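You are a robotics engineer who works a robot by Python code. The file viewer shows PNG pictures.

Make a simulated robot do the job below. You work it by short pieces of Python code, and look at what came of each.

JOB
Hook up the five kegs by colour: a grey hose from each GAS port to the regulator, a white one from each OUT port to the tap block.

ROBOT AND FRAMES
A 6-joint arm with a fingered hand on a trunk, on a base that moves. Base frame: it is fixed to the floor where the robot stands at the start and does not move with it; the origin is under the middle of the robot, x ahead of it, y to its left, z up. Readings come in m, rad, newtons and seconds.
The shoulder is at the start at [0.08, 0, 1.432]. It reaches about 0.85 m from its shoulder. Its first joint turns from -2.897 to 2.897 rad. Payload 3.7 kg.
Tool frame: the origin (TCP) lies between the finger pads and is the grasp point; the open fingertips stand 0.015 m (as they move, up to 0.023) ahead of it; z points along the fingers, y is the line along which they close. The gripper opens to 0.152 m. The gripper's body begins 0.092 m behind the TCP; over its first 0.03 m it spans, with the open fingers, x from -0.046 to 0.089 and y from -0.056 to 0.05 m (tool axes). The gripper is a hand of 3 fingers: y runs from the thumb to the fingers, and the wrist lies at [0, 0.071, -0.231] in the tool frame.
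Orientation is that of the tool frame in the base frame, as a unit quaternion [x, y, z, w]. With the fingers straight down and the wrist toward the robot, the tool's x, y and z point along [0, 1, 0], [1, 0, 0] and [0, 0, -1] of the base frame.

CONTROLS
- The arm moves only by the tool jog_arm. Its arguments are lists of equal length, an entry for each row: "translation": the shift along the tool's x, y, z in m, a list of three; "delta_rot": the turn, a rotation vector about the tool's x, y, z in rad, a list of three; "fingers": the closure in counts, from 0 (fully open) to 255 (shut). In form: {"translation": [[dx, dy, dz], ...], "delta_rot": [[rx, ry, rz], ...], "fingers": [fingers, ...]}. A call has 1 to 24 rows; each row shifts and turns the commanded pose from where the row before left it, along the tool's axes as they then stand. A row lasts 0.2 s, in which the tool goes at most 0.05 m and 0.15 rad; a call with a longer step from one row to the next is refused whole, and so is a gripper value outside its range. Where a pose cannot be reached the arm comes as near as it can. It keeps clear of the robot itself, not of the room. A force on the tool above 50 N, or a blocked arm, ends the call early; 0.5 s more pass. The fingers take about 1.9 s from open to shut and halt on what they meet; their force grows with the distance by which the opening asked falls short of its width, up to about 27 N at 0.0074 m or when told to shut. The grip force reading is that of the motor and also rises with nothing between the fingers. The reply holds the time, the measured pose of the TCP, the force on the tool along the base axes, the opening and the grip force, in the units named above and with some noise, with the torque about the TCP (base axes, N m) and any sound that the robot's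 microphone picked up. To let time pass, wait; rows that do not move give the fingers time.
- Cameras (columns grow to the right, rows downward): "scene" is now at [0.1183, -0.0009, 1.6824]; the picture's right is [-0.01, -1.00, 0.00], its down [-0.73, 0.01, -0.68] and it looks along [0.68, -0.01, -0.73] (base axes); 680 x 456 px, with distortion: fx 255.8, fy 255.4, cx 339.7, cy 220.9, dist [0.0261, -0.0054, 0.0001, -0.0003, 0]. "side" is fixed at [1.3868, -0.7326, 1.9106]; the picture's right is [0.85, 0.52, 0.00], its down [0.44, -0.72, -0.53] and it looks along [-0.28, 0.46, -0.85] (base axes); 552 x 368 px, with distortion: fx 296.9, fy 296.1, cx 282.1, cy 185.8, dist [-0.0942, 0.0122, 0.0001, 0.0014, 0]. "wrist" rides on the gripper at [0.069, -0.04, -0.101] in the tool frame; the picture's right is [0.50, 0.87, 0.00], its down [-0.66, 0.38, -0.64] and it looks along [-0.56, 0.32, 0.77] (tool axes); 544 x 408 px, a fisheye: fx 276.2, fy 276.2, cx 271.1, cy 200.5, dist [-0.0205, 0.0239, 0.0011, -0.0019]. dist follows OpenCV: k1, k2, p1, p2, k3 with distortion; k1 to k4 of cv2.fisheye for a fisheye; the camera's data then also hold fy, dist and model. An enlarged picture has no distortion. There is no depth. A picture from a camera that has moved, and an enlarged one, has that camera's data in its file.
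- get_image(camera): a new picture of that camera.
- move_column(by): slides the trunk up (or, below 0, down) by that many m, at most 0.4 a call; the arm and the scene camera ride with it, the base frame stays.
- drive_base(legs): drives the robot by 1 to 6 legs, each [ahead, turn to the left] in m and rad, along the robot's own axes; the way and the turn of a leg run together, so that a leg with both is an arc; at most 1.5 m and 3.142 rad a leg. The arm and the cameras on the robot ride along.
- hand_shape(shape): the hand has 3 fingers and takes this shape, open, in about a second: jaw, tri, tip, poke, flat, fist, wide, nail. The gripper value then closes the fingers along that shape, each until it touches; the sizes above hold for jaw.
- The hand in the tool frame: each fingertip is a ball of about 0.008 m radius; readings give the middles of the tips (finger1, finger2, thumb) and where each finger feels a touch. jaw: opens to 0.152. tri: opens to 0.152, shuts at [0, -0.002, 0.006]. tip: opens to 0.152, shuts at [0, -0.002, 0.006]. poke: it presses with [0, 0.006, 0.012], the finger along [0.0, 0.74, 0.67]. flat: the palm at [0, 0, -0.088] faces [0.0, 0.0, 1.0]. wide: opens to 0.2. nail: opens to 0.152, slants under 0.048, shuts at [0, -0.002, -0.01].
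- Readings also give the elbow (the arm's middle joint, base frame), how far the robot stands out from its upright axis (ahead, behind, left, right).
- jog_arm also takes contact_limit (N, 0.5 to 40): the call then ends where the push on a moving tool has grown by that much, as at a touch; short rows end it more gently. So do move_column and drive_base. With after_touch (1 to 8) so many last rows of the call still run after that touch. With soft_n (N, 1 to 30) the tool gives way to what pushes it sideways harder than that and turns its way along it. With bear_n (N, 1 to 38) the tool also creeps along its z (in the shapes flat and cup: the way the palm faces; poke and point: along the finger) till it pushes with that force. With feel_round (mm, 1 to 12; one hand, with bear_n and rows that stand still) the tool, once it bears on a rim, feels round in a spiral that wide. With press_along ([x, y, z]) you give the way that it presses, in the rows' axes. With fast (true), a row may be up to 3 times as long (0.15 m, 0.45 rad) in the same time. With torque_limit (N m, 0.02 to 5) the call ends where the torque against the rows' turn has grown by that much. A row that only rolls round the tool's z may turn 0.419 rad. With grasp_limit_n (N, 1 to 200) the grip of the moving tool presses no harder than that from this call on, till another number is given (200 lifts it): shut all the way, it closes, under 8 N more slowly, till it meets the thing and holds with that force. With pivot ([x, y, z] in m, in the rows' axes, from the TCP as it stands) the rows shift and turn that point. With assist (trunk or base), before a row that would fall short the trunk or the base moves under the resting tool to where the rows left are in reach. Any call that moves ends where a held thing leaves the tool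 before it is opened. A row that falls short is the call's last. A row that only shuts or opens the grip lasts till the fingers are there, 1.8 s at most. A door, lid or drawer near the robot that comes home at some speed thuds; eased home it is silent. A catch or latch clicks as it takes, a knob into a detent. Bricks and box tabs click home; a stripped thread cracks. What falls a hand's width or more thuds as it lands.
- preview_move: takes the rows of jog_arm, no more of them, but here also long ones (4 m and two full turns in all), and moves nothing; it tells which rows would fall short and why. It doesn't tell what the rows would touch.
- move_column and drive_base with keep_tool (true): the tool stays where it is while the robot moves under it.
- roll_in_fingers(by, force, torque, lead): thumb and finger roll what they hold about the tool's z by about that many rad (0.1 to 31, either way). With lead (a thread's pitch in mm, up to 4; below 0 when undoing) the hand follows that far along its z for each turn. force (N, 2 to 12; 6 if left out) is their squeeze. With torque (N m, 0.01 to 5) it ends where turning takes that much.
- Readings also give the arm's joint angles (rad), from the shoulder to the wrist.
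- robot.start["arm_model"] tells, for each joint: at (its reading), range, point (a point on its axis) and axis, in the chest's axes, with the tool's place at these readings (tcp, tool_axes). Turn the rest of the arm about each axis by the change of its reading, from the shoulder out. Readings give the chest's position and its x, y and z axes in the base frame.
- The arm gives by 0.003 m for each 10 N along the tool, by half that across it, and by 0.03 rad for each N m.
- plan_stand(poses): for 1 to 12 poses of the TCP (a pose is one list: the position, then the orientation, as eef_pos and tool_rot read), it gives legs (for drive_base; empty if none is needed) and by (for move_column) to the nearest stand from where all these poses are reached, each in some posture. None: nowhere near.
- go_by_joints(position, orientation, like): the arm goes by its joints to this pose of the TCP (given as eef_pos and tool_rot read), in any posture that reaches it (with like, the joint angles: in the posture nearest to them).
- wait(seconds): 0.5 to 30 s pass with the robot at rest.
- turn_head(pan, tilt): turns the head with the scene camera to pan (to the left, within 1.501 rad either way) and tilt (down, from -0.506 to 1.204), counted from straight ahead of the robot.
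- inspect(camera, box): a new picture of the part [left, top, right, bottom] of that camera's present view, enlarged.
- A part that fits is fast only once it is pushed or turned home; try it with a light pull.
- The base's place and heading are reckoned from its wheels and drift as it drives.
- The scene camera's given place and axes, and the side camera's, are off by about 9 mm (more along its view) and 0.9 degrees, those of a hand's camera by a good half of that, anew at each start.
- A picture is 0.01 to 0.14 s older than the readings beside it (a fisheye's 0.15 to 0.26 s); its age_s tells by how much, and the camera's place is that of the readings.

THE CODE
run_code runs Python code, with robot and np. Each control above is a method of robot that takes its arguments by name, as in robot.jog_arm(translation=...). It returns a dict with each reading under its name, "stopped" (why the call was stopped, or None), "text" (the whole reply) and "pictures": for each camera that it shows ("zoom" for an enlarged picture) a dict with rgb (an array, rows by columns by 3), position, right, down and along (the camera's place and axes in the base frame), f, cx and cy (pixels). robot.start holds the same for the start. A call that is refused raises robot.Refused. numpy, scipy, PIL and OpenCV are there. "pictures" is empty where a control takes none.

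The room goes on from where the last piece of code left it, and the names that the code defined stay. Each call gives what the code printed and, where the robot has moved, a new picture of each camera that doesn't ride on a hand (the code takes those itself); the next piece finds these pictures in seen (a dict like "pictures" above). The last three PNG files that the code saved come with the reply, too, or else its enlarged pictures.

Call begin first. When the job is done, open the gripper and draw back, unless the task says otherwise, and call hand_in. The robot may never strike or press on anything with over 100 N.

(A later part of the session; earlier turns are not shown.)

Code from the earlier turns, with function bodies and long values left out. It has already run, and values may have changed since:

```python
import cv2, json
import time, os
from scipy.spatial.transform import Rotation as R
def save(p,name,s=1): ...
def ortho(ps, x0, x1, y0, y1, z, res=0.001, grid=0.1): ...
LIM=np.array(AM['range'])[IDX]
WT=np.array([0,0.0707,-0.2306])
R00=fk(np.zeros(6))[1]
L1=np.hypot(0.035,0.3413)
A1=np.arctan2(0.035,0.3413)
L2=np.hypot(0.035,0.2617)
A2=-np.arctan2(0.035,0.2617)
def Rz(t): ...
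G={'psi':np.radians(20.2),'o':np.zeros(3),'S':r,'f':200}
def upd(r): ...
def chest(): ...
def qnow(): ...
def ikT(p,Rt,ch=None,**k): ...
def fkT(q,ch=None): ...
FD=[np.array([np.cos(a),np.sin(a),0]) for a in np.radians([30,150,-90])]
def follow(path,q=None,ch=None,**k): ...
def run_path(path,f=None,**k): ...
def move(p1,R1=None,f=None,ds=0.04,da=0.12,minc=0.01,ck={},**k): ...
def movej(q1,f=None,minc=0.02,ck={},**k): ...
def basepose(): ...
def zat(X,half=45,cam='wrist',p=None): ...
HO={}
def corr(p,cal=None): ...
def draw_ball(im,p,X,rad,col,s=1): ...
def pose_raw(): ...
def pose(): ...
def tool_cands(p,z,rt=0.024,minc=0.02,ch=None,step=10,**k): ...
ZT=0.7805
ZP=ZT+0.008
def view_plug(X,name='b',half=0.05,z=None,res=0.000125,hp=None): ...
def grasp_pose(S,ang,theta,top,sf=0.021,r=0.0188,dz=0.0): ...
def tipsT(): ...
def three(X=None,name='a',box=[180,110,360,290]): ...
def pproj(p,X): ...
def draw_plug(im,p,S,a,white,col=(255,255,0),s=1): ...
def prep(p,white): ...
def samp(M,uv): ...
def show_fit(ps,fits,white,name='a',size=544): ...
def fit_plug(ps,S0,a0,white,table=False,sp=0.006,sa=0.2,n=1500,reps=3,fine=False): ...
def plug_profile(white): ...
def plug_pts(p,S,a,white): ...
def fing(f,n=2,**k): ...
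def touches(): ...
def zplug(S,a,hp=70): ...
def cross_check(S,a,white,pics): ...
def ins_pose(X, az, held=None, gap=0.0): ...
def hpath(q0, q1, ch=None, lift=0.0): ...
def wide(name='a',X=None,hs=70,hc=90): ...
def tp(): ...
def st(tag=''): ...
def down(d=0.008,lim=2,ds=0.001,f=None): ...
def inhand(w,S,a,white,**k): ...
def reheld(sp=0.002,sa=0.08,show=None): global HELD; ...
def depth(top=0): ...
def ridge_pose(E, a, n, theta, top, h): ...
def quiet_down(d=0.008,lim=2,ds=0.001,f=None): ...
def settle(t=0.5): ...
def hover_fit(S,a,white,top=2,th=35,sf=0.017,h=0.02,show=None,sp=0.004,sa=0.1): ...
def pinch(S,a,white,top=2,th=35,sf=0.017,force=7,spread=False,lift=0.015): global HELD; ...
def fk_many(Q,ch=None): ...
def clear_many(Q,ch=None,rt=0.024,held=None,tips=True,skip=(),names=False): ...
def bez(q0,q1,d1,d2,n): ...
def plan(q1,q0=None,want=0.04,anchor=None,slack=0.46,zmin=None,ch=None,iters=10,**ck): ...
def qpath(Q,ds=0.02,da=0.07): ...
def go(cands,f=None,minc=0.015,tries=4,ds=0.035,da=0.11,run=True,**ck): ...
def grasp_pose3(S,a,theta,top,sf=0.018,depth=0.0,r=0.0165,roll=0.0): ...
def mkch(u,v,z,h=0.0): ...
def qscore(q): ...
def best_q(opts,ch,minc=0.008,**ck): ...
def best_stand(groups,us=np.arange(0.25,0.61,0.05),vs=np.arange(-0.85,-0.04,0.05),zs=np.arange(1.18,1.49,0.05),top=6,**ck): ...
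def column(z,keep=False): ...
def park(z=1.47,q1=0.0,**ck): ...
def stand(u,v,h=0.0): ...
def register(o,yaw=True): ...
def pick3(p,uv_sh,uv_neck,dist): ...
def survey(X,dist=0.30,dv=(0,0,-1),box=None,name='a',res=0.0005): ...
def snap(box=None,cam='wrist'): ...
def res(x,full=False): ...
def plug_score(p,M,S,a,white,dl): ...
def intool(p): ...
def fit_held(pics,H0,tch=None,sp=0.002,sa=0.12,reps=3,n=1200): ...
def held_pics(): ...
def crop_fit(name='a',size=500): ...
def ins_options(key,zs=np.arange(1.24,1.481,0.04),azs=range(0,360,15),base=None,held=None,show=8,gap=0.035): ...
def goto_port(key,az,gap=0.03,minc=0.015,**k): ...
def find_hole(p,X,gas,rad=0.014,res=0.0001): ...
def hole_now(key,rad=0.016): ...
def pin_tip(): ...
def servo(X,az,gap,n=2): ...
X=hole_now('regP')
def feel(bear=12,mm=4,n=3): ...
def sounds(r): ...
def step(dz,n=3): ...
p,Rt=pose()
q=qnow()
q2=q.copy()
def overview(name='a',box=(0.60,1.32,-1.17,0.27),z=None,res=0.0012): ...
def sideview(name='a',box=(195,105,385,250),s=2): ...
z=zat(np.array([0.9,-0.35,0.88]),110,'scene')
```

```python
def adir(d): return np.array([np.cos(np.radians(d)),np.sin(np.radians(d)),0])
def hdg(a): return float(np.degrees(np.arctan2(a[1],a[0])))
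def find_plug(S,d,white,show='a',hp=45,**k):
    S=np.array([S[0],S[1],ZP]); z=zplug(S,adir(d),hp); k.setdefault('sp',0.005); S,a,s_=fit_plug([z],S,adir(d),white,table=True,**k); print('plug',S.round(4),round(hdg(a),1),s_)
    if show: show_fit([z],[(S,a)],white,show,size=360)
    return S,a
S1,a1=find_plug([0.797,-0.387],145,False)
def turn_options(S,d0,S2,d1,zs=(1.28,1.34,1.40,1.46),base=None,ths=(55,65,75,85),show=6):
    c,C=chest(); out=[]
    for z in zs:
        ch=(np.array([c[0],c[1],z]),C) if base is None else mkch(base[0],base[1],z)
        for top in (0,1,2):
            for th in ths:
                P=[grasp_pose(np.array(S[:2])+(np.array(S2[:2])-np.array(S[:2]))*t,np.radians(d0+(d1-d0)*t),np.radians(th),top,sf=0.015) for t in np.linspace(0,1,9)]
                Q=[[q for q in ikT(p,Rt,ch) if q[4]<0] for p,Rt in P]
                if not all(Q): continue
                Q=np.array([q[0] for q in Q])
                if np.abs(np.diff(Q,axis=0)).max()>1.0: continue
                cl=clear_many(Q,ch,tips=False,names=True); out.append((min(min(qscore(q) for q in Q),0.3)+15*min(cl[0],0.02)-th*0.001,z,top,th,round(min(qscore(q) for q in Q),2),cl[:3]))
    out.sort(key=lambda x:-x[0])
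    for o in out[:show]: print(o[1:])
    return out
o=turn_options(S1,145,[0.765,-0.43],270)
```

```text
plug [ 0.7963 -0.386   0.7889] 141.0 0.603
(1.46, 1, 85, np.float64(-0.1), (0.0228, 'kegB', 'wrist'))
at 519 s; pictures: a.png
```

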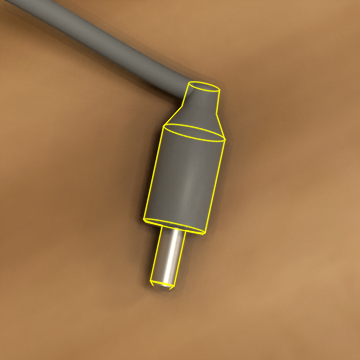

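```python
def ik_many(P,RT,c,C=np.eye(3)):
    # q5<0 branch, vectorised; rows out of reach are nan
    W=(P+RT@WT-c)@C-np.array([0.08,0,0]); Rl=C.T@RT; rho=np.hypot(W[:,0],W[:,1]); cc=((W*W).sum(1)-L1*L1-L2*L2)/(2*L1*L2)
    e=np.arccos(np.clip(cc,-1,1)); q1=-np.arctan2(W[:,1],W[:,0]); q3=e-A2+A1; q2=np.arctan2(rho,-W[:,2])-np.arctan2(L2*np.sin(e),L1+L2*np.cos(e))-A1
    B=R.from_euler('ZY',np.stack([-q1,-(q2+q3)],1)).as_matrix(); M=B.transpose(0,2,1)@Rl@R00.T
    b=np.arccos(np.clip(M[:,2,2],-1,1)); a=np.arctan2(M[:,1,2],M[:,0,2]); g=np.arctan2(M[:,2,1],-M[:,2,0])
    Q=np.stack([q1,q2,q3,-a,-b,-g],1); Q[np.abs(cc)>1]=np.nan; return Q
def qscore_many(Q):
    m=np.minimum(Q-LIM[:,0],LIM[:,1]-Q); s=np.min(np.stack([m[:,0],m[:,1],m[:,3]*0.7,m[:,4],m[:,5]*0.7,LIM[2,1]-Q[:,2],(Q[:,2]-0.45)*0.7,np.abs(Q[:,4])-0.25],1),1); return np.nan_to_num(s,nan=-9)
ZS=np.array([1.16,1.20,1.24,1.28,1.32,1.36,1.40,1.44,1.48])
def task_best(task,u,v,zs=ZS,cap=0.35,minc=0.012,ck={'rt':0.02,'tips':False}):
    # task: list of (label, [poses]); all poses of one option at one trunk height. returns best (score,label,z,Q)
    labs=[t[0] for t in task]; n=len(task[0][1]); P=np.array([p for t in task for p,_ in t[1]]); RT=np.array([r for t in task for _,r in t[1]]); bonus=np.array([t[2] if len(t)>2 else 0 for t in task]); cand=[]
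    for z in zs:
        Q=ik_many(P,RT,np.array([u,v,z])); s=qscore_many(Q).reshape(-1,n).min(1); Q=Q.reshape(-1,n,6)
        if n>1: s[np.nan_to_num(np.abs(np.diff(Q,axis=1)).max((1,2)),nan=9)>1.1]=-9
        for i in np.nonzero(s>0.02)[0]: cand.append((min(s[i],cap)+bonus[i]+0.02*z,i,z,Q[i]))
    cand.sort(key=lambda x:-x[0]); best=(-9,None,None,None,None)
    for s,i,z,Q in cand[:60]:
        if s<best[0]: break
        c=clear_many(Q,mkch(u,v,z),**ck).min(); s2=s-max(minc-c,0)*30
        if s2>best[0]: best=(round(float(s2),2),labs[i],float(z),Q,round(float(c),3))
    return best
def choose_stand(tasks,us=np.arange(0.20,0.61,0.05),vs=np.arange(-0.85,-0.04,0.08),show=5,**k):
    out=[]; b=basepose()
    for u,v in [(b[0],b[1])]+[(u,v) for u in us for v in vs]:
        rs=[]
        for t in tasks:
            rs.append(task_best(t,u,v,**k))
            if rs[-1][0]<-0.2 and out: break
        out.append((min(x[0] for x in rs),round(float(u),2),round(float(v),2),rs))
    def pr(o): print(o[0],o[1:3],[(x[0],x[1],x[2],x[4]) for x in o[3]])
    print('here:',end=' '); pr(out[0]); out.sort(key=lambda x:-x[0])
    for o in out[:show]: pr(o)
    return out
def t_turn(S,d0,S2,d1,ths=(55,65,75,85)):
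    return [((top,th),[grasp_pose(np.array(S[:2])+(np.array(S2[:2])-np.array(S[:2]))*t,np.radians(d0+(d1-d0)*t),np.radians(th),top,sf=0.015) for t in np.linspace(0,1,7)],-0.002*(th-55)) for top in (0,1,2) for th in ths]
def t_pick(S,d,tops=(2,),th=35):
    out=[]
    for top in tops:
        p,Rt=grasp_pose(S,np.radians(d),np.radians(th),top); out.append((top,[(p,Rt),(p+[0,0,0.04],Rt)]))
    return out
def nominal(top,th,white=False):
    th=np.radians(th); a=np.array([0,0,1.])*np.cos(th)+FD[top]*np.sin(th); return {'S':np.array([0,0,0.019])+FD[top]*0.002,'a':a,'white':white}
def t_ins(key,held,azs=range(0,360,15)):
    return [(az,[ins_pose(HO[key],np.radians(az),held,gap=g) for g in (-0.015,0.03)]) for az in azs]
t0=time.time()
o=choose_stand([t_turn(S1,141,[0.765,-0.43],270),t_pick([0.765,-0.43],270),t_ins('Pg',nominal(2,36))]); print(time.time()-t0)
```

```text
here: 0.13 (0.51, -0.1) [(0.13, (1, 75), 1.44, 0.025), (0.3, 2, 1.36, 0.01), (0.24, 105, 1.48, 0.037)]
0.17 (0.5, -0.21) [(0.17, (1, 75), 1.48, 0.025), (0.21, 2, 1.4, 0.01), (0.25, 195, 1.48, 0.014)]
0.16 (0.55, -0.13) [(0.16, (1, 75), 1.48, 0.025), (0.19, 2, 1.44, 0.01), (0.22, 150, 1.48, 0.028)]
0.14 (0.45, -0.21) [(0.14, (1, 85), 1.48, 0.023), (0.28, 2, 1.2, 0.01), (0.27, 195, 1.48, 0.014)]
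0.14 (0.55, -0.21) [(0.14, (1, 75), 1.48, 0.025), (0.16, 2, 1.44, 0.01), (0.25, 15, 1.48, 0.024)]
0.13 (0.51, -0.1) [(0.13, (1, 75), 1.44, 0.025), (0.3, 2, 1.36, 0.01), (0.24, 105, 1.48, 0.037)]
1.5837767124176025
at 519 s; pictures: none, as the robot has not moved
```

```python
column(1.44); r=fing(200)
p,Rt=grasp_pose(S1,np.radians(141),np.radians(75),1,sf=0.017); print([q.round(2) for q in ikT(p,Rt)],[q.round(2) for q in ikT(p+[0,0,0.03],Rt)])
r=go(ikT(p+[0,0,0.03],Rt)); G['top']=1
S1,a1,_=hover_fit(S1,a1,False,top=1,th=75,sf=0.017,h=0.018,show='a')
p,Rt=grasp_pose(S1,np.arctan2(a1[1],a1[0]),np.radians(75),1,sf=0.017)
r=move(p+[0,0,0.012],Rt,minc=-1); r=quiet_down(0.014,1.5,0.002); st('200'); three(name='b')
```

```text
[array([ 1.08,  0.4 ,  0.88,  0.6 , -1.44,  1.65])] [array([ 1.08,  0.35,  1.08,  0.59, -1.57,  1.74])]
plug [ 0.7975 -0.388   0.7881] 141.2 0.573
200 z 0.7993 tipz [0.7908 0.7994 0.7899] r [0.0242 0.0241 0.0253] tz [0.0056 0.0063 0.0064] [False, False, False] chord None 0.033 0.0 [0.3, -0.2, 0.1]
at 529 s; pictures: scene, side, a.png, b.png
```

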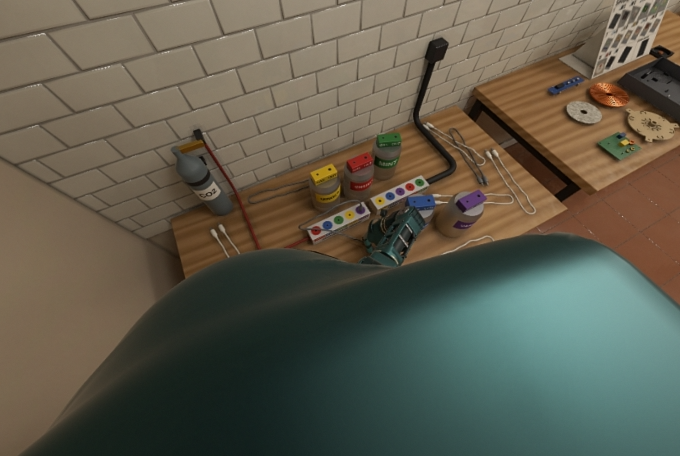

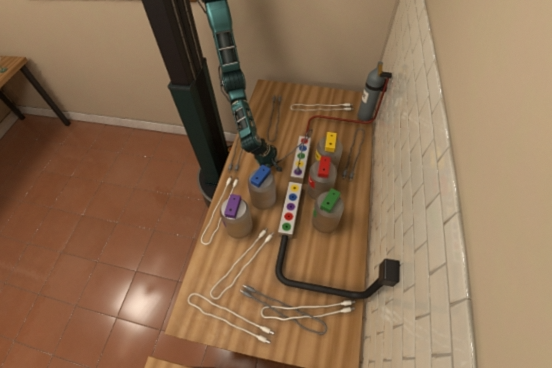

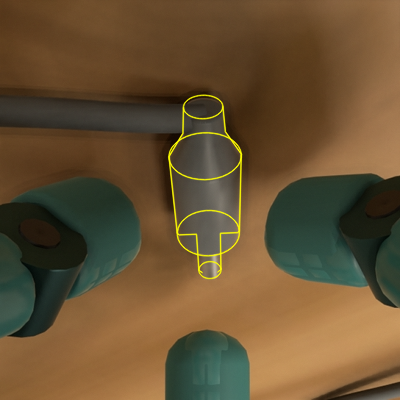

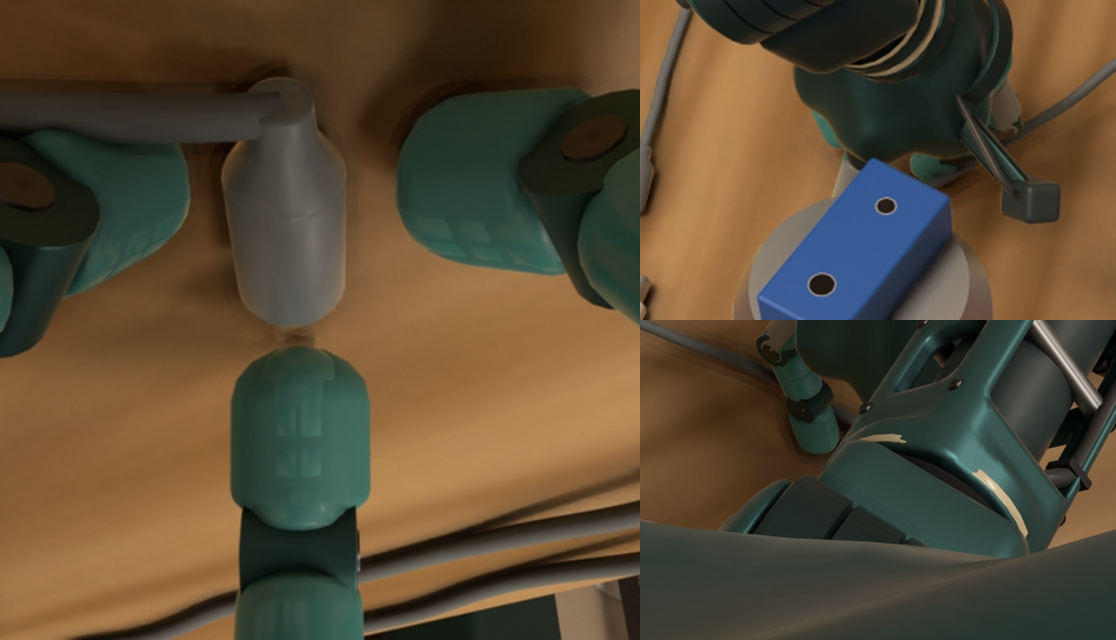

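```python
pp,RR=pose(); HELD={'S':RR.T@(S1-pp),'a':RR.T@(a1+[0,0,-0.2])/np.linalg.norm(a1+[0,0,-0.2]),'white':False}
HELD=fit_held([snap([185,105,345,265])],HELD,None); print(depth(1),RR@HELD['a']); crop_fit('a',400)
r=fing(214); st('214'); r=quiet_down(0.003,1.5); st('dn'); r=fing(255,3,grasp_limit_n=6); st('255')
HELD=fit_held([snap([185,105,345,265])],HELD,None); print(depth(1),pose()[1]@HELD['a'],tp()); crop_fit('b',400)
r=move(pose()[0]+[0,0,0.012],ds=0.003,minc=-1); settle(); st('lift')
HELD=fit_held([snap([185,105,345,265])],HELD,None); print(depth(1),pose()[1]@HELD['a'],tp()); crop_fit('c',400)
```

```text
held [-6.8  2.9 13.6] [-0.818  0.486  0.309] th 72.0 score 0.579 off []
(np.float64(-1.2), np.float64(20.7)) [-0.78876339  0.61241956 -0.05286398]
214 z 0.7996 tipz [0.7924 0.7996 0.7932] r [0.0169 0.0168 0.0187] tz [0.005  0.0045 0.0043] [False, False, True] chord None 0.0259 0.0 [0.4, 1.4, 2.2]
dn z 0.8001 tipz [0.7917 0.7994 0.7901] r [0.0201 0.0214 0.0202] tz [0.0058 0.0064 0.0077] [False, False, False] chord None 0.0237 0.0 [1.0, -0.2, 0.6]
255 z 0.7998 tipz [0.7922 0.8002 0.7927] r [0.0161 0.0136 0.0165] tz [0.0057 0.0032 0.0052] [True, True, True] chord 15.5 0.0185 2.5 [-0.1, -0.3, 0.6]
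held [-2.   0.4 14. ] [-0.839  0.425  0.339] th 70.2 score 0.455 off []
(np.float64(-4.6), np.float64(12.3)) [-0.74666099  0.65991352 -0.08373475] [[0.0108, 0.0023, 0.0065], [-0.0101, 0.0044, 0.0135], [0.0035, -0.0114, 0.0074]]
lift z 0.8112 tipz [0.8036 0.8116 0.8038] r [0.0161 0.0136 0.0171] tz [0.0057 0.0032 0.0054] [True, False, True] chord 15.2 0.0181 3.5 [1.1, 0.1, 0.4]
held [-1.8 -0.1 14.2] [-0.844  0.415  0.34 ] th 70.2 score 0.484 off []
(np.float64(-4.8), np.float64(11.9)) [-0.73928158  0.6679874  -0.08517962] [[0.0107, 0.0021, 0.0062], None, [0.0031, -0.0111, 0.0064]]
at 534 s; pictures: scene, side, a.png, b.png, c.png
```

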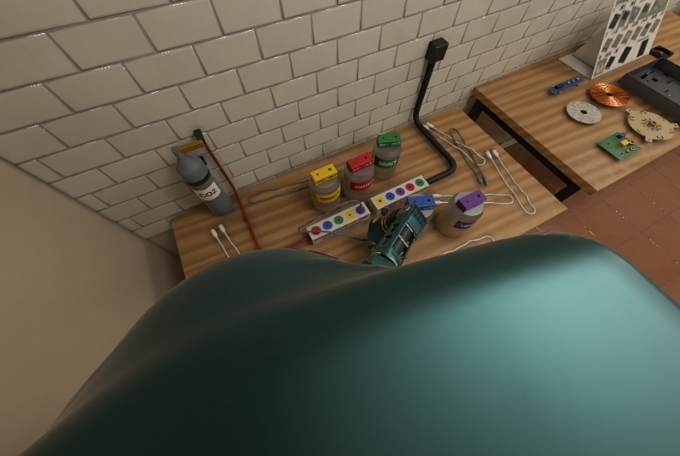

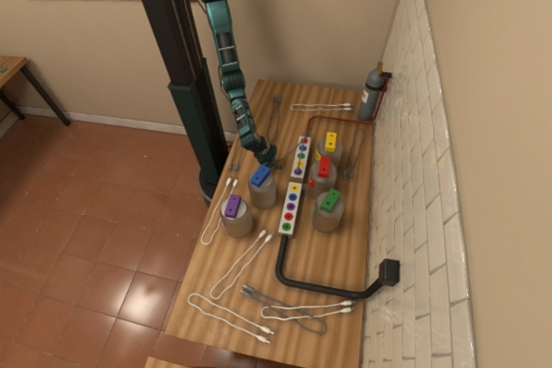

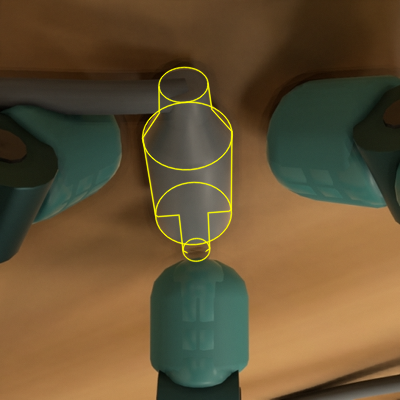

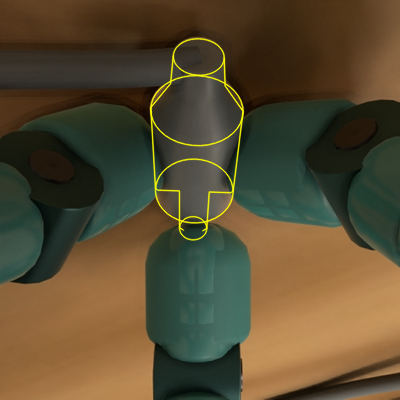

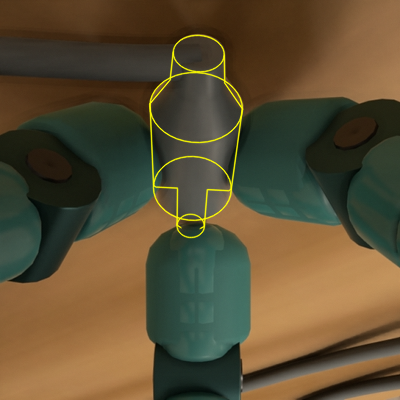

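```python
def swing(S2,dd,h=0.012,n=16):
    p0,R0=pose(); C0=p0+R0@(HELD['S']); C1=np.array([S2[0],S2[1],C0[2]]); path=[]
    for t in np.linspace(0,1,max(n,int(abs(dd)/4.5),int(np.linalg.norm(C1-C0)/0.015))+1)[1:]:
        Rt=Rz(np.radians(dd*t))@R0; path.append((C0+(C1-C0)*t-Rt@HELD['S'],Rt))
    qs,wv=follow(path,tips=False); print(wv)
    if qs is None or wv[0]<0.008: raise Exception('swing bad')
    return run_path(path)
def putdown():
    quiet_down(0.03,1.2,0.002); fing(200); move(pose()[0]+[0,0,0.02],minc=-1,ds=0.01); settle()
r=swing([0.76,-0.435],270-138); st('swung'); Sg=pose()[0]+pose()[1]@HELD['S']
putdown(); S1,a1=find_plug(Sg,270,False,hp=80); wide('b')
```

```text
(0.0311, 'kegB', 'wrist', 7)
STOPPED stopped in row 19: the held thing left the tool; the commanded pose is now the measured one
swung z 0.8121 tipz [0.8054 0.8099 0.8046] r [0.0099 0.0128 0.0119] tz [0.0057 0.0056 0.0061] [False, False, False] chord None 0.0076 0.1 [0.0, 0.9, -0.5]
plug [ 0.7796 -0.4144  0.7875] -143.7 0.51
at 542 s; pictures: scene, side, a.png, b.png
```

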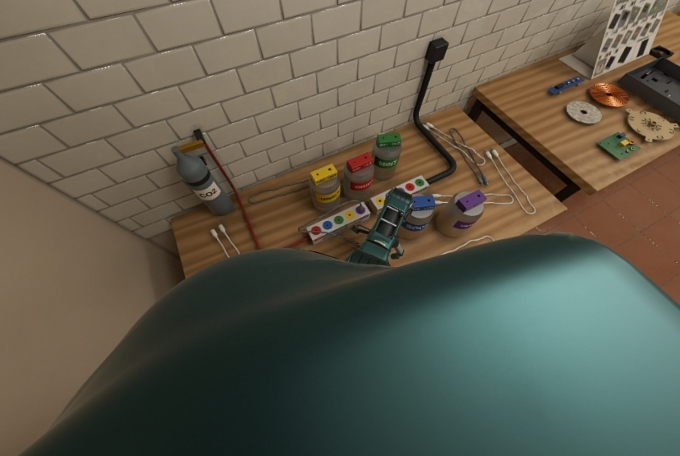

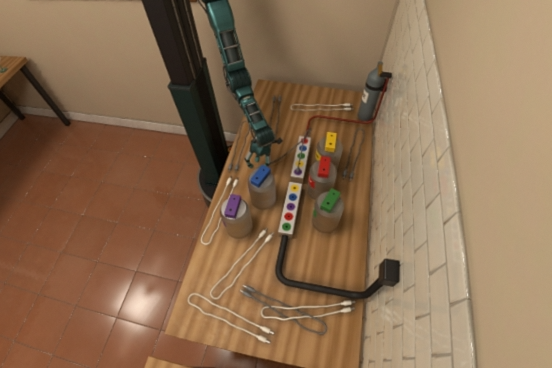

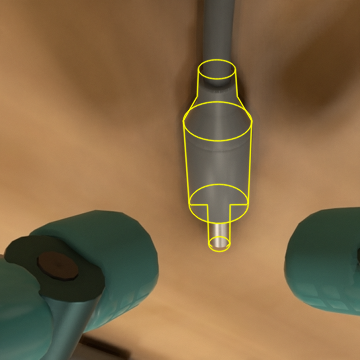

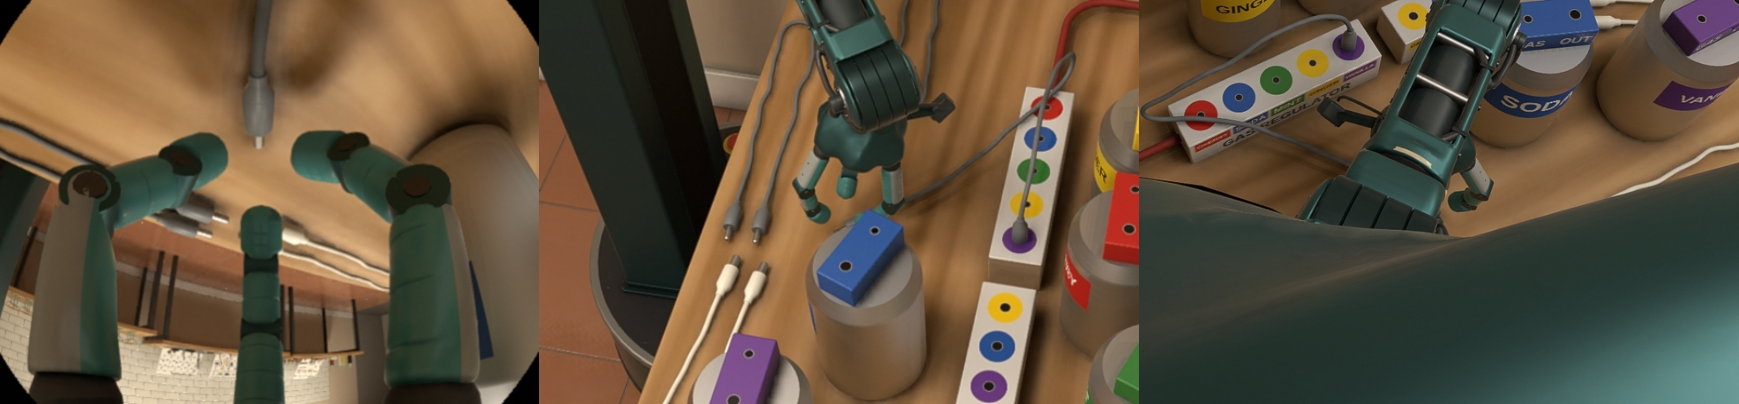

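```python
def side_pose(S,d,single,side,sf=0.014,z=None):
    # tool vertical; finger `single` on one side of the plug (side=+1: to its left), the other two opposite
    a=adir(d); w=side*np.array([-a[1],a[0],0]); zt=np.array([0,0,-1.]); Wm=np.stack([w,np.cross(zt,w),zt],1); dd=FD[single]; Tm=np.stack([dd,np.cross([0,0,1.],dd),[0,0,1.]],1)
    return np.array([S[0],S[1],ZT+0.002 if z is None else z])-a*sf-w*0.005,Wm@Tm.T
def t_side(S,d0,S2=None,d1=None,n=7):
    S2=S if S2 is None else S2; d1=d0 if d1 is None else d1; out=[]
    for single in (0,1,2):
        for side in (1,-1):
            P=[side_pose(np.array(S[:2])+(np.array(S2[:2])-np.array(S[:2]))*t,d0+(d1-d0)*t,single,side,z=ZT+0.03) for t in np.linspace(0,1,n)]
            out.append(((single,side),[side_pose(S,d0,single,side,z=ZT+0.018)]+P))
    return out
b=basepose(); tk=t_side(S1,216.3,[0.76,-0.435],270)
for t in tk: print(task_best([t],b[0],b[1])[:3],task_best([t],b[0],b[1])[4])
print(qnow())
```

```text
(0.09, (0, 1), 1.44) 0.028
(-9, None, None) None
(0.26, (1, 1), 1.44) 0.042
(0.2, (1, -1), 1.44) 0.011
(-9, None, None) None
(-9, None, None) None
[ 0.963  0.433  0.963  0.099 -1.991  0.574]
at 542 s; pictures: none, as the robot has not moved
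```

```python
def shape(s):
    r=upd(robot.hand_shape(shape=s)); G['f']=0; return r
r=go([fk_q for fk_q in ikT(*side_pose(S1,216.3,1,1,z=ZT+0.075))])
shape('nail'); fing(185); print(G['S']['fingertips'])
p,Rt=side_pose(S1,216.3,1,1,z=ZT+0.035); r=move(p,Rt,minc=-1); settle()
S1,a1=find_plug(S1,216.3,False,hp=80,sp=0.003)
p,Rt=side_pose(S1,hdg(a1),1,1,z=ZT+0.016); r=move(p,Rt,minc=-1); r=quiet_down(0.022,2.5,0.002); st('down'); three(name='b')
```

```text
[[0.0254, 0.0135, -0.0087], [-0.0248, 0.0144, -0.0097], [-0.0002, -0.0303, -0.0106]]
plug [ 0.7785 -0.4128  0.7895] -148.1 0.62
down z 0.7783 tipz [0.7884 0.7881 0.7881] r [0.0291 0.0287 0.0293] tz [-0.01   -0.0097 -0.0098] [True, False, False] chord None 0.0413 0.0 [1.2, 0.3, 1.5]
at 555 s; pictures: scene, side, a.png, b.png
```

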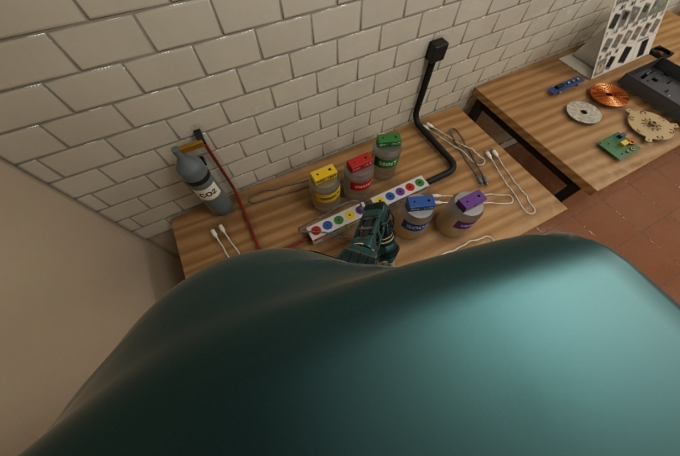

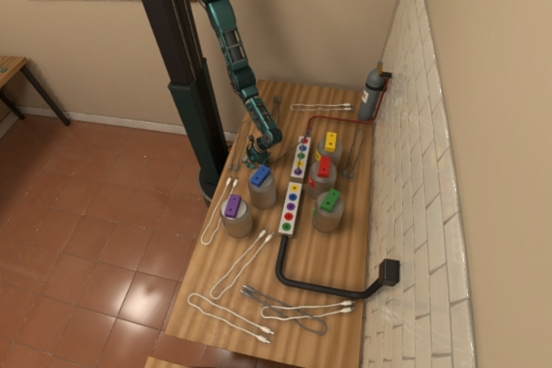

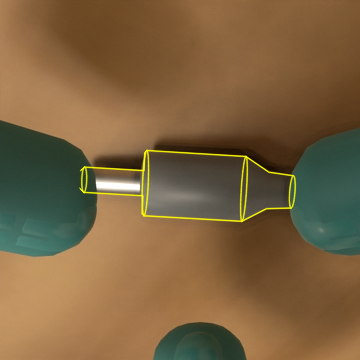

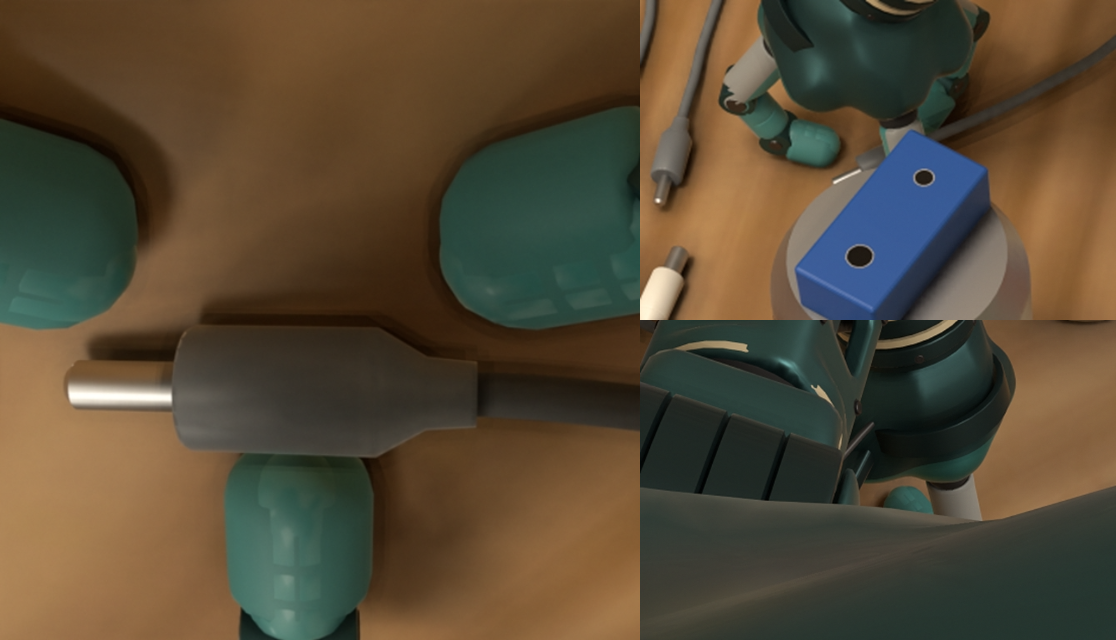

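```python
r=fing(255,6,grasp_limit_n=6,bear_n=3); st('shut'); print(tp())
pp,RR=pose(); HELD={'S':RR.T@(S1-pp),'a':RR.T@a1,'white':False}; HELD=fit_held([snap([185,105,345,265])],HELD,None); crop_fit('a',400); print(pp+RR@HELD['S'],RR@HELD['a'])
r=move(pose()[0]+[0,0,0.014],ds=0.005,minc=-1); settle(); st('lift'); print(tp())
HELD=fit_held([snap([185,105,345,265])],HELD,None); crop_fit('b',400); pp,RR=pose(); print(pp+RR@HELD['S'],RR@HELD['a'])
```

```text
shut z 0.7771 tipz [0.7882 0.7869 0.788 ] r [0.0179 0.0173 0.0178] tz [-0.0111 -0.0098 -0.011 ] [True, True, True] chord 28.5 0.0203 5.5 [1.2, -1.0, 3.3]
[[0.009, 0.0099, -0.0108], [-0.0124, 0.0062, -0.0074], [-0.0044, -0.0152, -0.0112]]
held [-11.  -11.1  -9.9] [-0.535 -0.836  0.122] th 83.0 score 0.605 off []
[ 0.77671494 -0.41204859  0.78699068] [-0.81627778 -0.5646308  -0.12199446]
lift z 0.7899 tipz [0.7997 0.7997 0.8009] r [0.0171 0.0173 0.0178] tz [-0.0098 -0.0098 -0.011 ] [True, True, True] chord 27.7 0.02 6.2 [-0.5, -0.4, -0.5]
[[0.0086, 0.0101, -0.0111], [-0.0104, 0.0046, -0.0096], [-0.0059, -0.0135, -0.0109]]
held [-11.2 -11.   -9.7] [-0.55  -0.827  0.115] th 83.4 score 0.605 off []
[ 0.77711767 -0.41174314  0.79958922] [-0.80612569 -0.58039919 -0.11531757]
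at 559 s; pictures: scene, side, a.png, b.png
```

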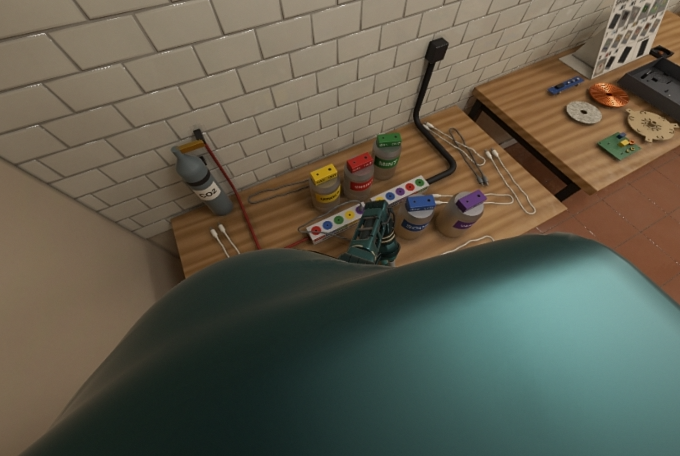

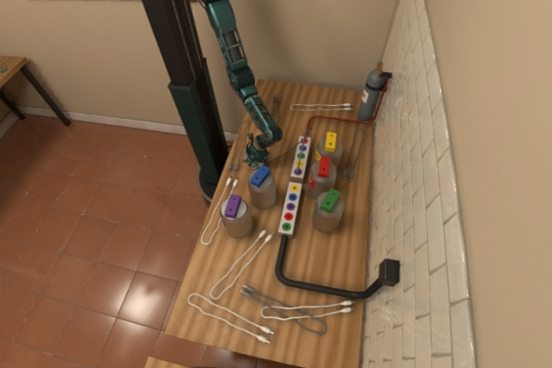

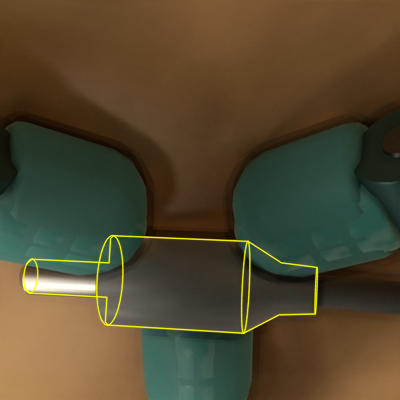

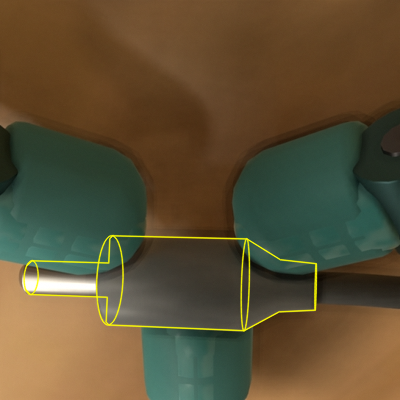

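```python
pp,RR=pose(); d0=hdg(RR@HELD['a'])%360
r=swing([0.765,-0.435],272-d0); st('swung'); Sg=pose()[0]+pose()[1]@HELD['S']
def putdown_nail():
    quiet_down(0.03,1.5,0.002); fing(185); move(pose()[0]+[0,0,0.035],minc=-1,ds=0.01); settle()
putdown_nail(); S1,a1=find_plug(Sg,272,False,hp=80)
```

```text
(0.0335, 'table', 'tm', 0)
swung z 0.7897 tipz [0.801  0.7994 0.8008] r [0.0172 0.0173 0.0178] tz [-0.0114 -0.0098 -0.011 ] [True, True, True] chord 28.4 0.02 5.4 [1.4, 0.0, -0.3]
plug [ 0.7588 -0.4411  0.7875] -132.0 0.603
at 569 s; pictures: scene, side, a.png
```

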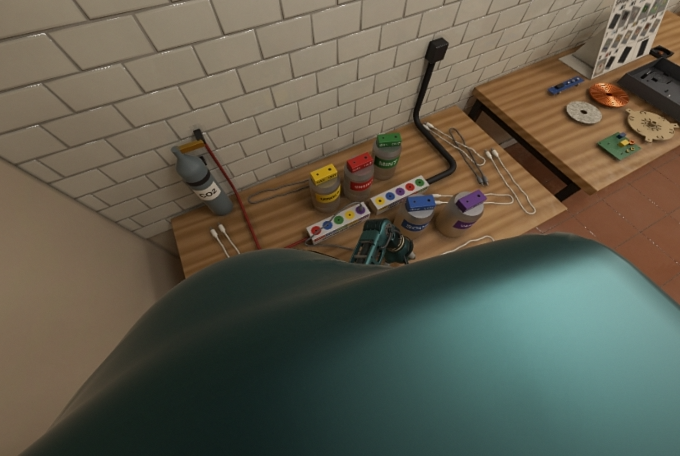

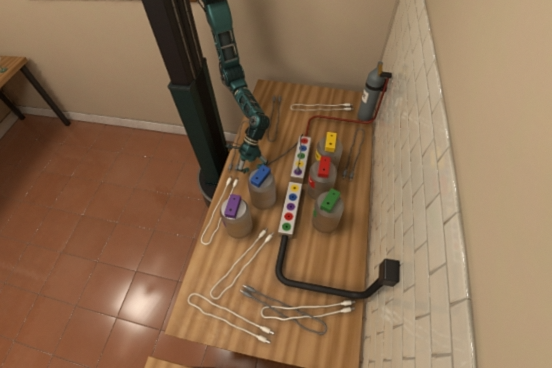

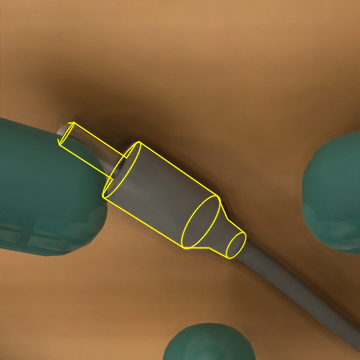

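```python
N=S1-a1*0.036
r=move(pose()[0]+[0.012,0.02,0.02],minc=-1); settle()
w=zat(N-a1*0.02,110); sz=zat(N-a1*0.03,23,'side'); 
S1,a1,s_=fit_plug([w],S1,a1,False,table=True,sp=0.002,sa=0.05); N=S1-a1*0.0335; print(S1,hdg(a1),s_)
def cord_fit(ps,N,d,white,L=0.06):
    # straight piece of hose from the joint N: heading and slope
    Ms=[prep(p,white) for p in ps]; hs,ss=np.meshgrid(np.radians(d+np.arange(-60,61,1.0)),np.radians(np.arange(-10,41,1.5))); hs=hs.ravel(); ss=ss.ravel()
    D=np.stack([np.cos(hs)*np.cos(ss),np.sin(hs)*np.cos(ss),np.sin(ss)],1); P=N+D[:,None]*np.linspace(0.008,L,24)[None,:,None]; sc=0
    for p,M in zip(ps,Ms):
        n=np.cross(D,N-p['position']); n/=np.linalg.norm(n,axis=1)[:,None]; n=n[:,None]
        A=(samp(M,pproj(p,P+n*0.0012))+samp(M,pproj(p,P-n*0.0012)))/2; B=samp(M,pproj(p,P+n*0.004)); C=samp(M,pproj(p,P-n*0.004))
        sc=sc+((A[...,0]-(B[...,0]+C[...,0])/2)*(1-A[...,1])).mean(1)
    i=sc.argmax(); return D[i],float(sc[i])
D,s_=cord_fit([w,sz],N,hdg(-a1),False); print(D,hdg(D),np.degrees(np.arcsin(D[2])),s_)
ims=[]
for p in (w,sz):
    im=p['rgb'].copy(); cv2.polylines(im,[pproj(p,np.array([N,N+D*0.06])).round().astype(np.int32)],False,(255,255,0),1); ims.append(cv2.resize(im,(int(im.shape[1]*450/im.shape[0]),450)))
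save(np.hstack(ims),'a')
```

```text
[ 0.75738535 -0.4411924   0.78843409] -131.45504686594074 0.636
[ 0.74772327  0.66257623 -0.04361939] 41.54495313405928 -2.5 1.3341330289840698
at 570 s; pictures: scene, side, a.png
```

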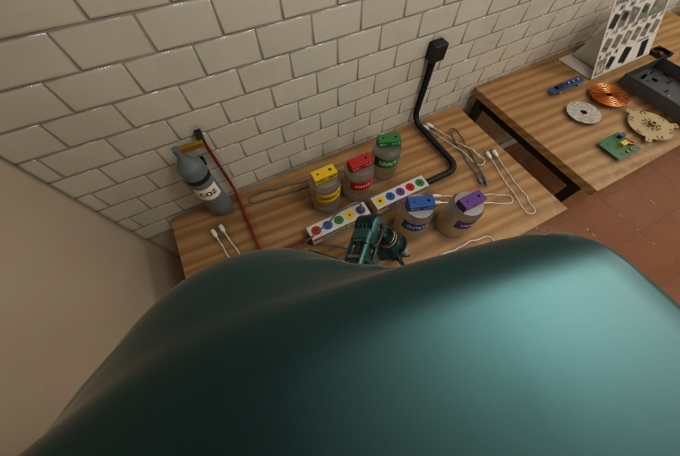

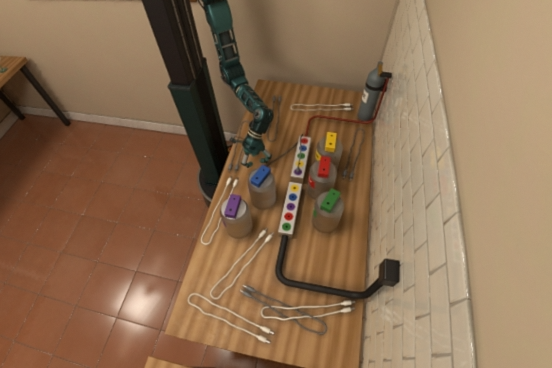

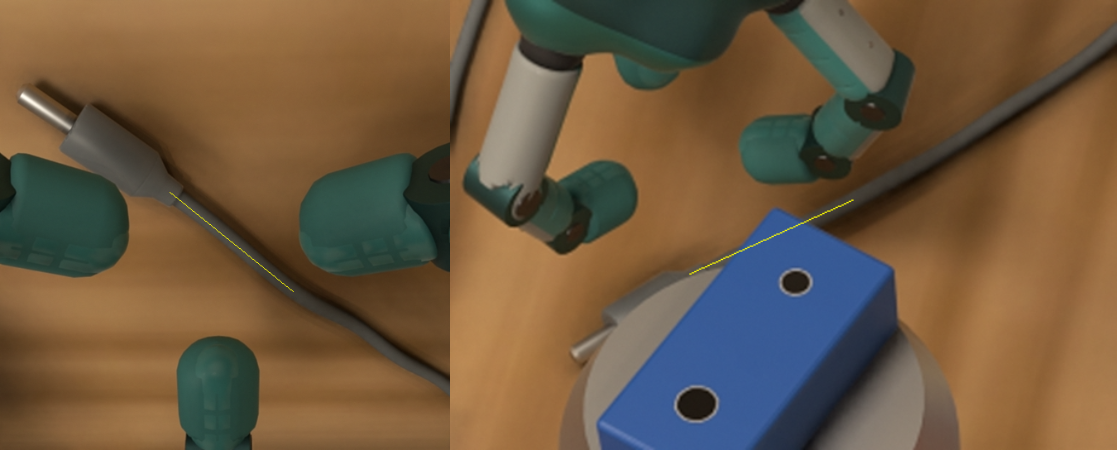

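```python
def cord_pose(N,d,single,side,L=0.024,z=None,tilt=0.0):
    # d: heading from the hand toward the joint N
    a=adir(d); w=side*np.array([-a[1],a[0],0]); zt=np.array([0,0,-1.]); Wm=np.stack([w,np.cross(zt,w),zt],1); dd=FD[single]; Tm=np.stack([dd,np.cross([0,0,1.],dd),[0,0,1.]],1)
    return np.array([N[0],N[1],z])-a*L-w*0.002,Wm@Tm.T
def t_cord(N,d,key,heads,opts):
    out=[]
    for o in opts:
        t1=[(o,[cord_pose(N,d,*o,z=ZT+0.018),cord_pose(N,d,*o,z=ZT+0.05)])]
        t2=[(h,[cord_pose(HO[key],h,*o,z=HO[key][2]+g) for g in (0.022,0.06)]) for h in heads]
        out.append((o,t1,t2))
    return out
b=basepose(); dC=hdg(-D)%360
for o,t1,t2 in t_cord(N,dC,'Pg',range(210,300,15),[(s,sd) for s in (0,1,2) for sd in (1,-1)]):
    r1=task_best(t1,b[0],b[1]); r2=task_best(t2,b[0],b[1]); print(o,r1[:3],r2[:3],None if r1[3] is None else r1[3][0].round(1),None if r2[3] is None else r2[3][0].round(1))
```

```text
(0, 1) (0.12, (0, 1), 1.44) (-9, None, None) [ 1.1  0.4  0.8  0.5 -1.8  0.7] None
(0, -1) (0.38, (0, -1), 1.48) (0.37, 210, 1.28) [ 0.8  0.2  1.  -0.7 -1.  -1.7] [ 1.1  1.1  0.9 -0.6 -1.6 -2.3]
(1, 1) (0.22, (1, 1), 1.44) (0.38, 270, 1.36) [ 0.8  0.4  0.9 -0.6 -1.7 -1. ] [ 1.2  0.9  1.  -0.5 -1.5 -2.3]
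(1, -1) (0.38, (1, -1), 1.48) (0.18, 210, 1.24) [ 1.2  0.2  1.   0.8 -1.2  1.5] [ 1.3  1.3  0.7  0.7 -1.7  2. ]
(2, 1) (0.1, (2, 1), 1.48) (0.38, 240, 1.36) [ 1.   0.1  1.2  0.2 -0.6  2.9] [ 1.3  0.9  1.   0.5 -1.4  2.4]
(2, -1) (-9, None, None) (0.08, 285, 1.24) None [ 1.1  1.3  0.6 -0.7 -1.9 -1.7]
at 570 s; pictures: none, as the robot has not moved
```

```python
r=fing(195)
p,Rt=cord_pose(N,dC,1,1,L=0.026,z=ZT+0.03); r=move(p,Rt,minc=-1); r=move(p-[0,0,0.02],Rt,minc=-1); r=quiet_down(0.018,2.5,0.002); st('down'); w=snap([185,105,345,265])
r=fing(255,8,grasp_limit_n=12,bear_n=3); st('shut'); print(tp()); w2=snap([185,105,345,265])
r=move(pose()[0]+[0,0,0.02],ds=0.005,minc=-1); st('lift'); w3=snap([185,105,345,265])
r=move(pose()[0]+[0,0,0.04],ds=0.008,minc=-1); settle(1); st('lift'); print(tp())
save(np.hstack([cv2.resize(x['rgb'],(400,400)) for x in (w,w2,w3)]),'a'); three(name='b',box=[150,80,390,320])
```

```text
down z 0.778 tipz [0.7876 0.7878 0.7875] r [0.0262 0.0261 0.026 ] tz [-0.0096 -0.0098 -0.0095] [True, False, False] chord None 0.0354 0.1 [0.4, -0.5, -0.3]
shut z 0.7781 tipz [0.7881 0.7881 0.789 ] r [0.0108 0.0105 0.011 ] tz [-0.01   -0.01   -0.0109] [True, True, False] chord None 0.0043 12.2 [1.6, -0.1, 2.6]
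[[0.0093, 0.0052, -0.0017], [-0.0093, 0.0053, -0.0012], None]
lift z 0.7962 tipz [0.8062 0.8062 0.8071] r [0.0108 0.0105 0.011 ] tz [-0.01   -0.01   -0.0109] [False, False, False] chord None 0.0045 12.1 [-0.3, -0.3, 0.3]
lift z 0.8366 tipz [0.8466 0.8466 0.8475] r [0.0108 0.0105 0.011 ] tz [-0.01   -0.01   -0.0109] [False, False, False] chord None 0.0045 11.6 [-0.6, 0.6, -0.9]
[None, None, None]
at 583 s; pictures: scene, side, a.png, b.png
```

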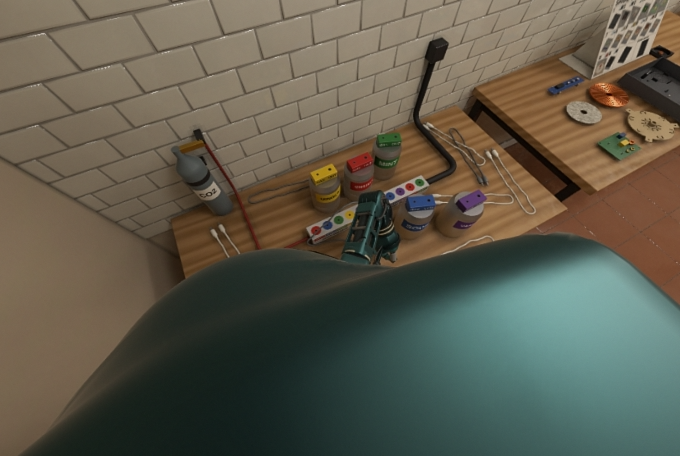

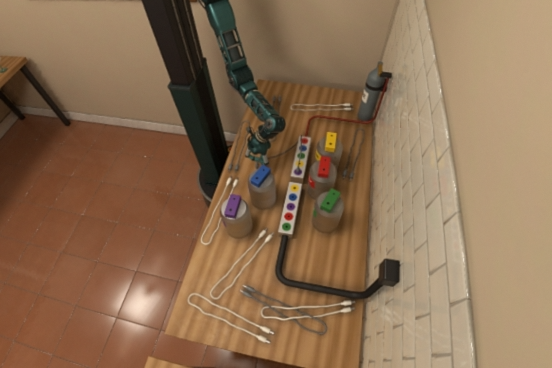

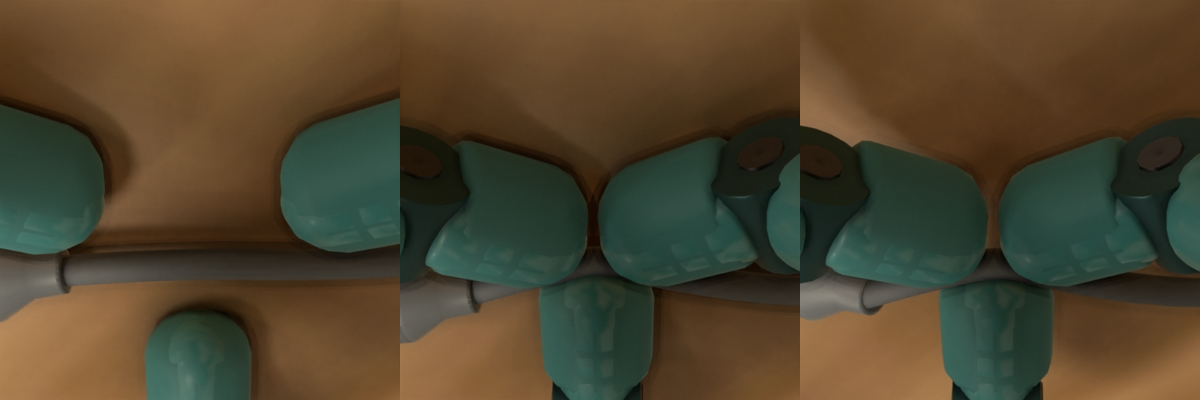

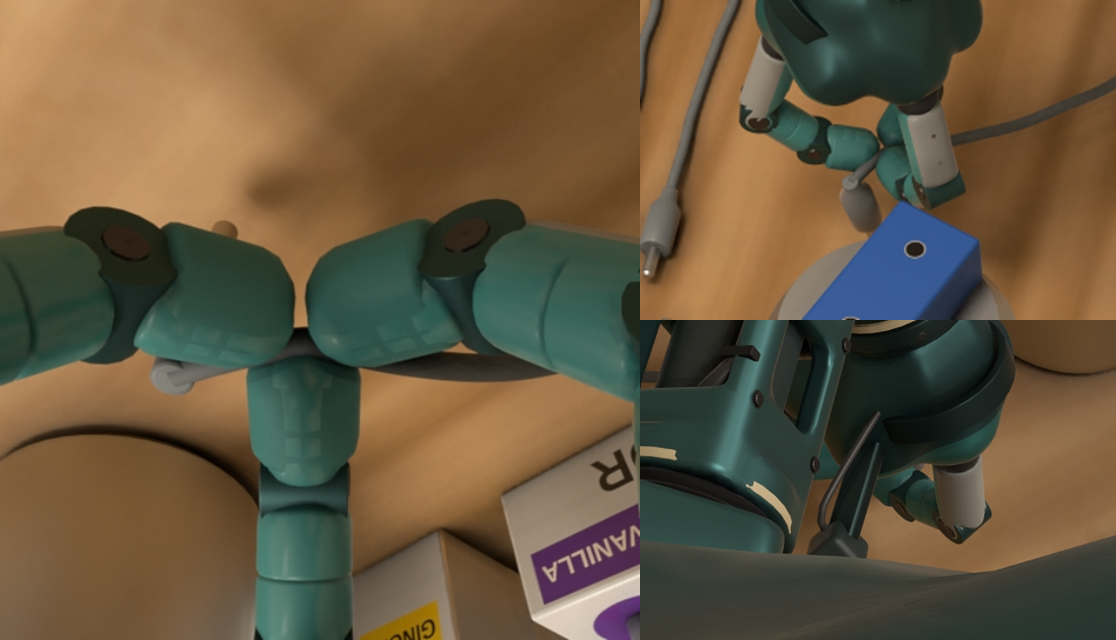

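```python
r=move(pose()[0]+[-0.02,0.02,0.025],ds=0.008,minc=-1); settle(1)
pp,RR=pose(); Nt=cord_pose(N,dC,1,1,L=0.026,z=ZT-0.002); Nt=Nt[1].T@(N-Nt[0])
HELD={'S':Nt+np.array([0,0,0.0335]),'a':np.array([0,0,1.]),'white':False}; print(HELD)
ims=[]
for i in range(4):
    pp,RR=pose(); X=pp+RR@HELD['S']; z=zat(X,23,'side'); ims.append(z['rgb'][60:320,170:390]); upd(robot.wait(seconds=0.57))
save(np.hstack(ims),'b',1.3)
pics=[zat(X+[0,0,0.01],70),zat(X,23,'side')]; HELD=fit_held(pics,HELD,None,sp=0.003,sa=0.08); crop_fit('a'); print(pose()[1]@HELD['a'])
```

```text
{'S': array([-0.01473205, -0.02151666,  0.02356591]), 'a': array([0., 0., 1.]), 'white': False}
held [-21.2 -16.4  26.3] [-0.041 -0.02   0.999] th 2.6 score 0.464 off [0.5 0.2]
[-0.01304681 -0.04441869 -0.99892781]
at 592 s; pictures: scene, side, b.png, a.png
```

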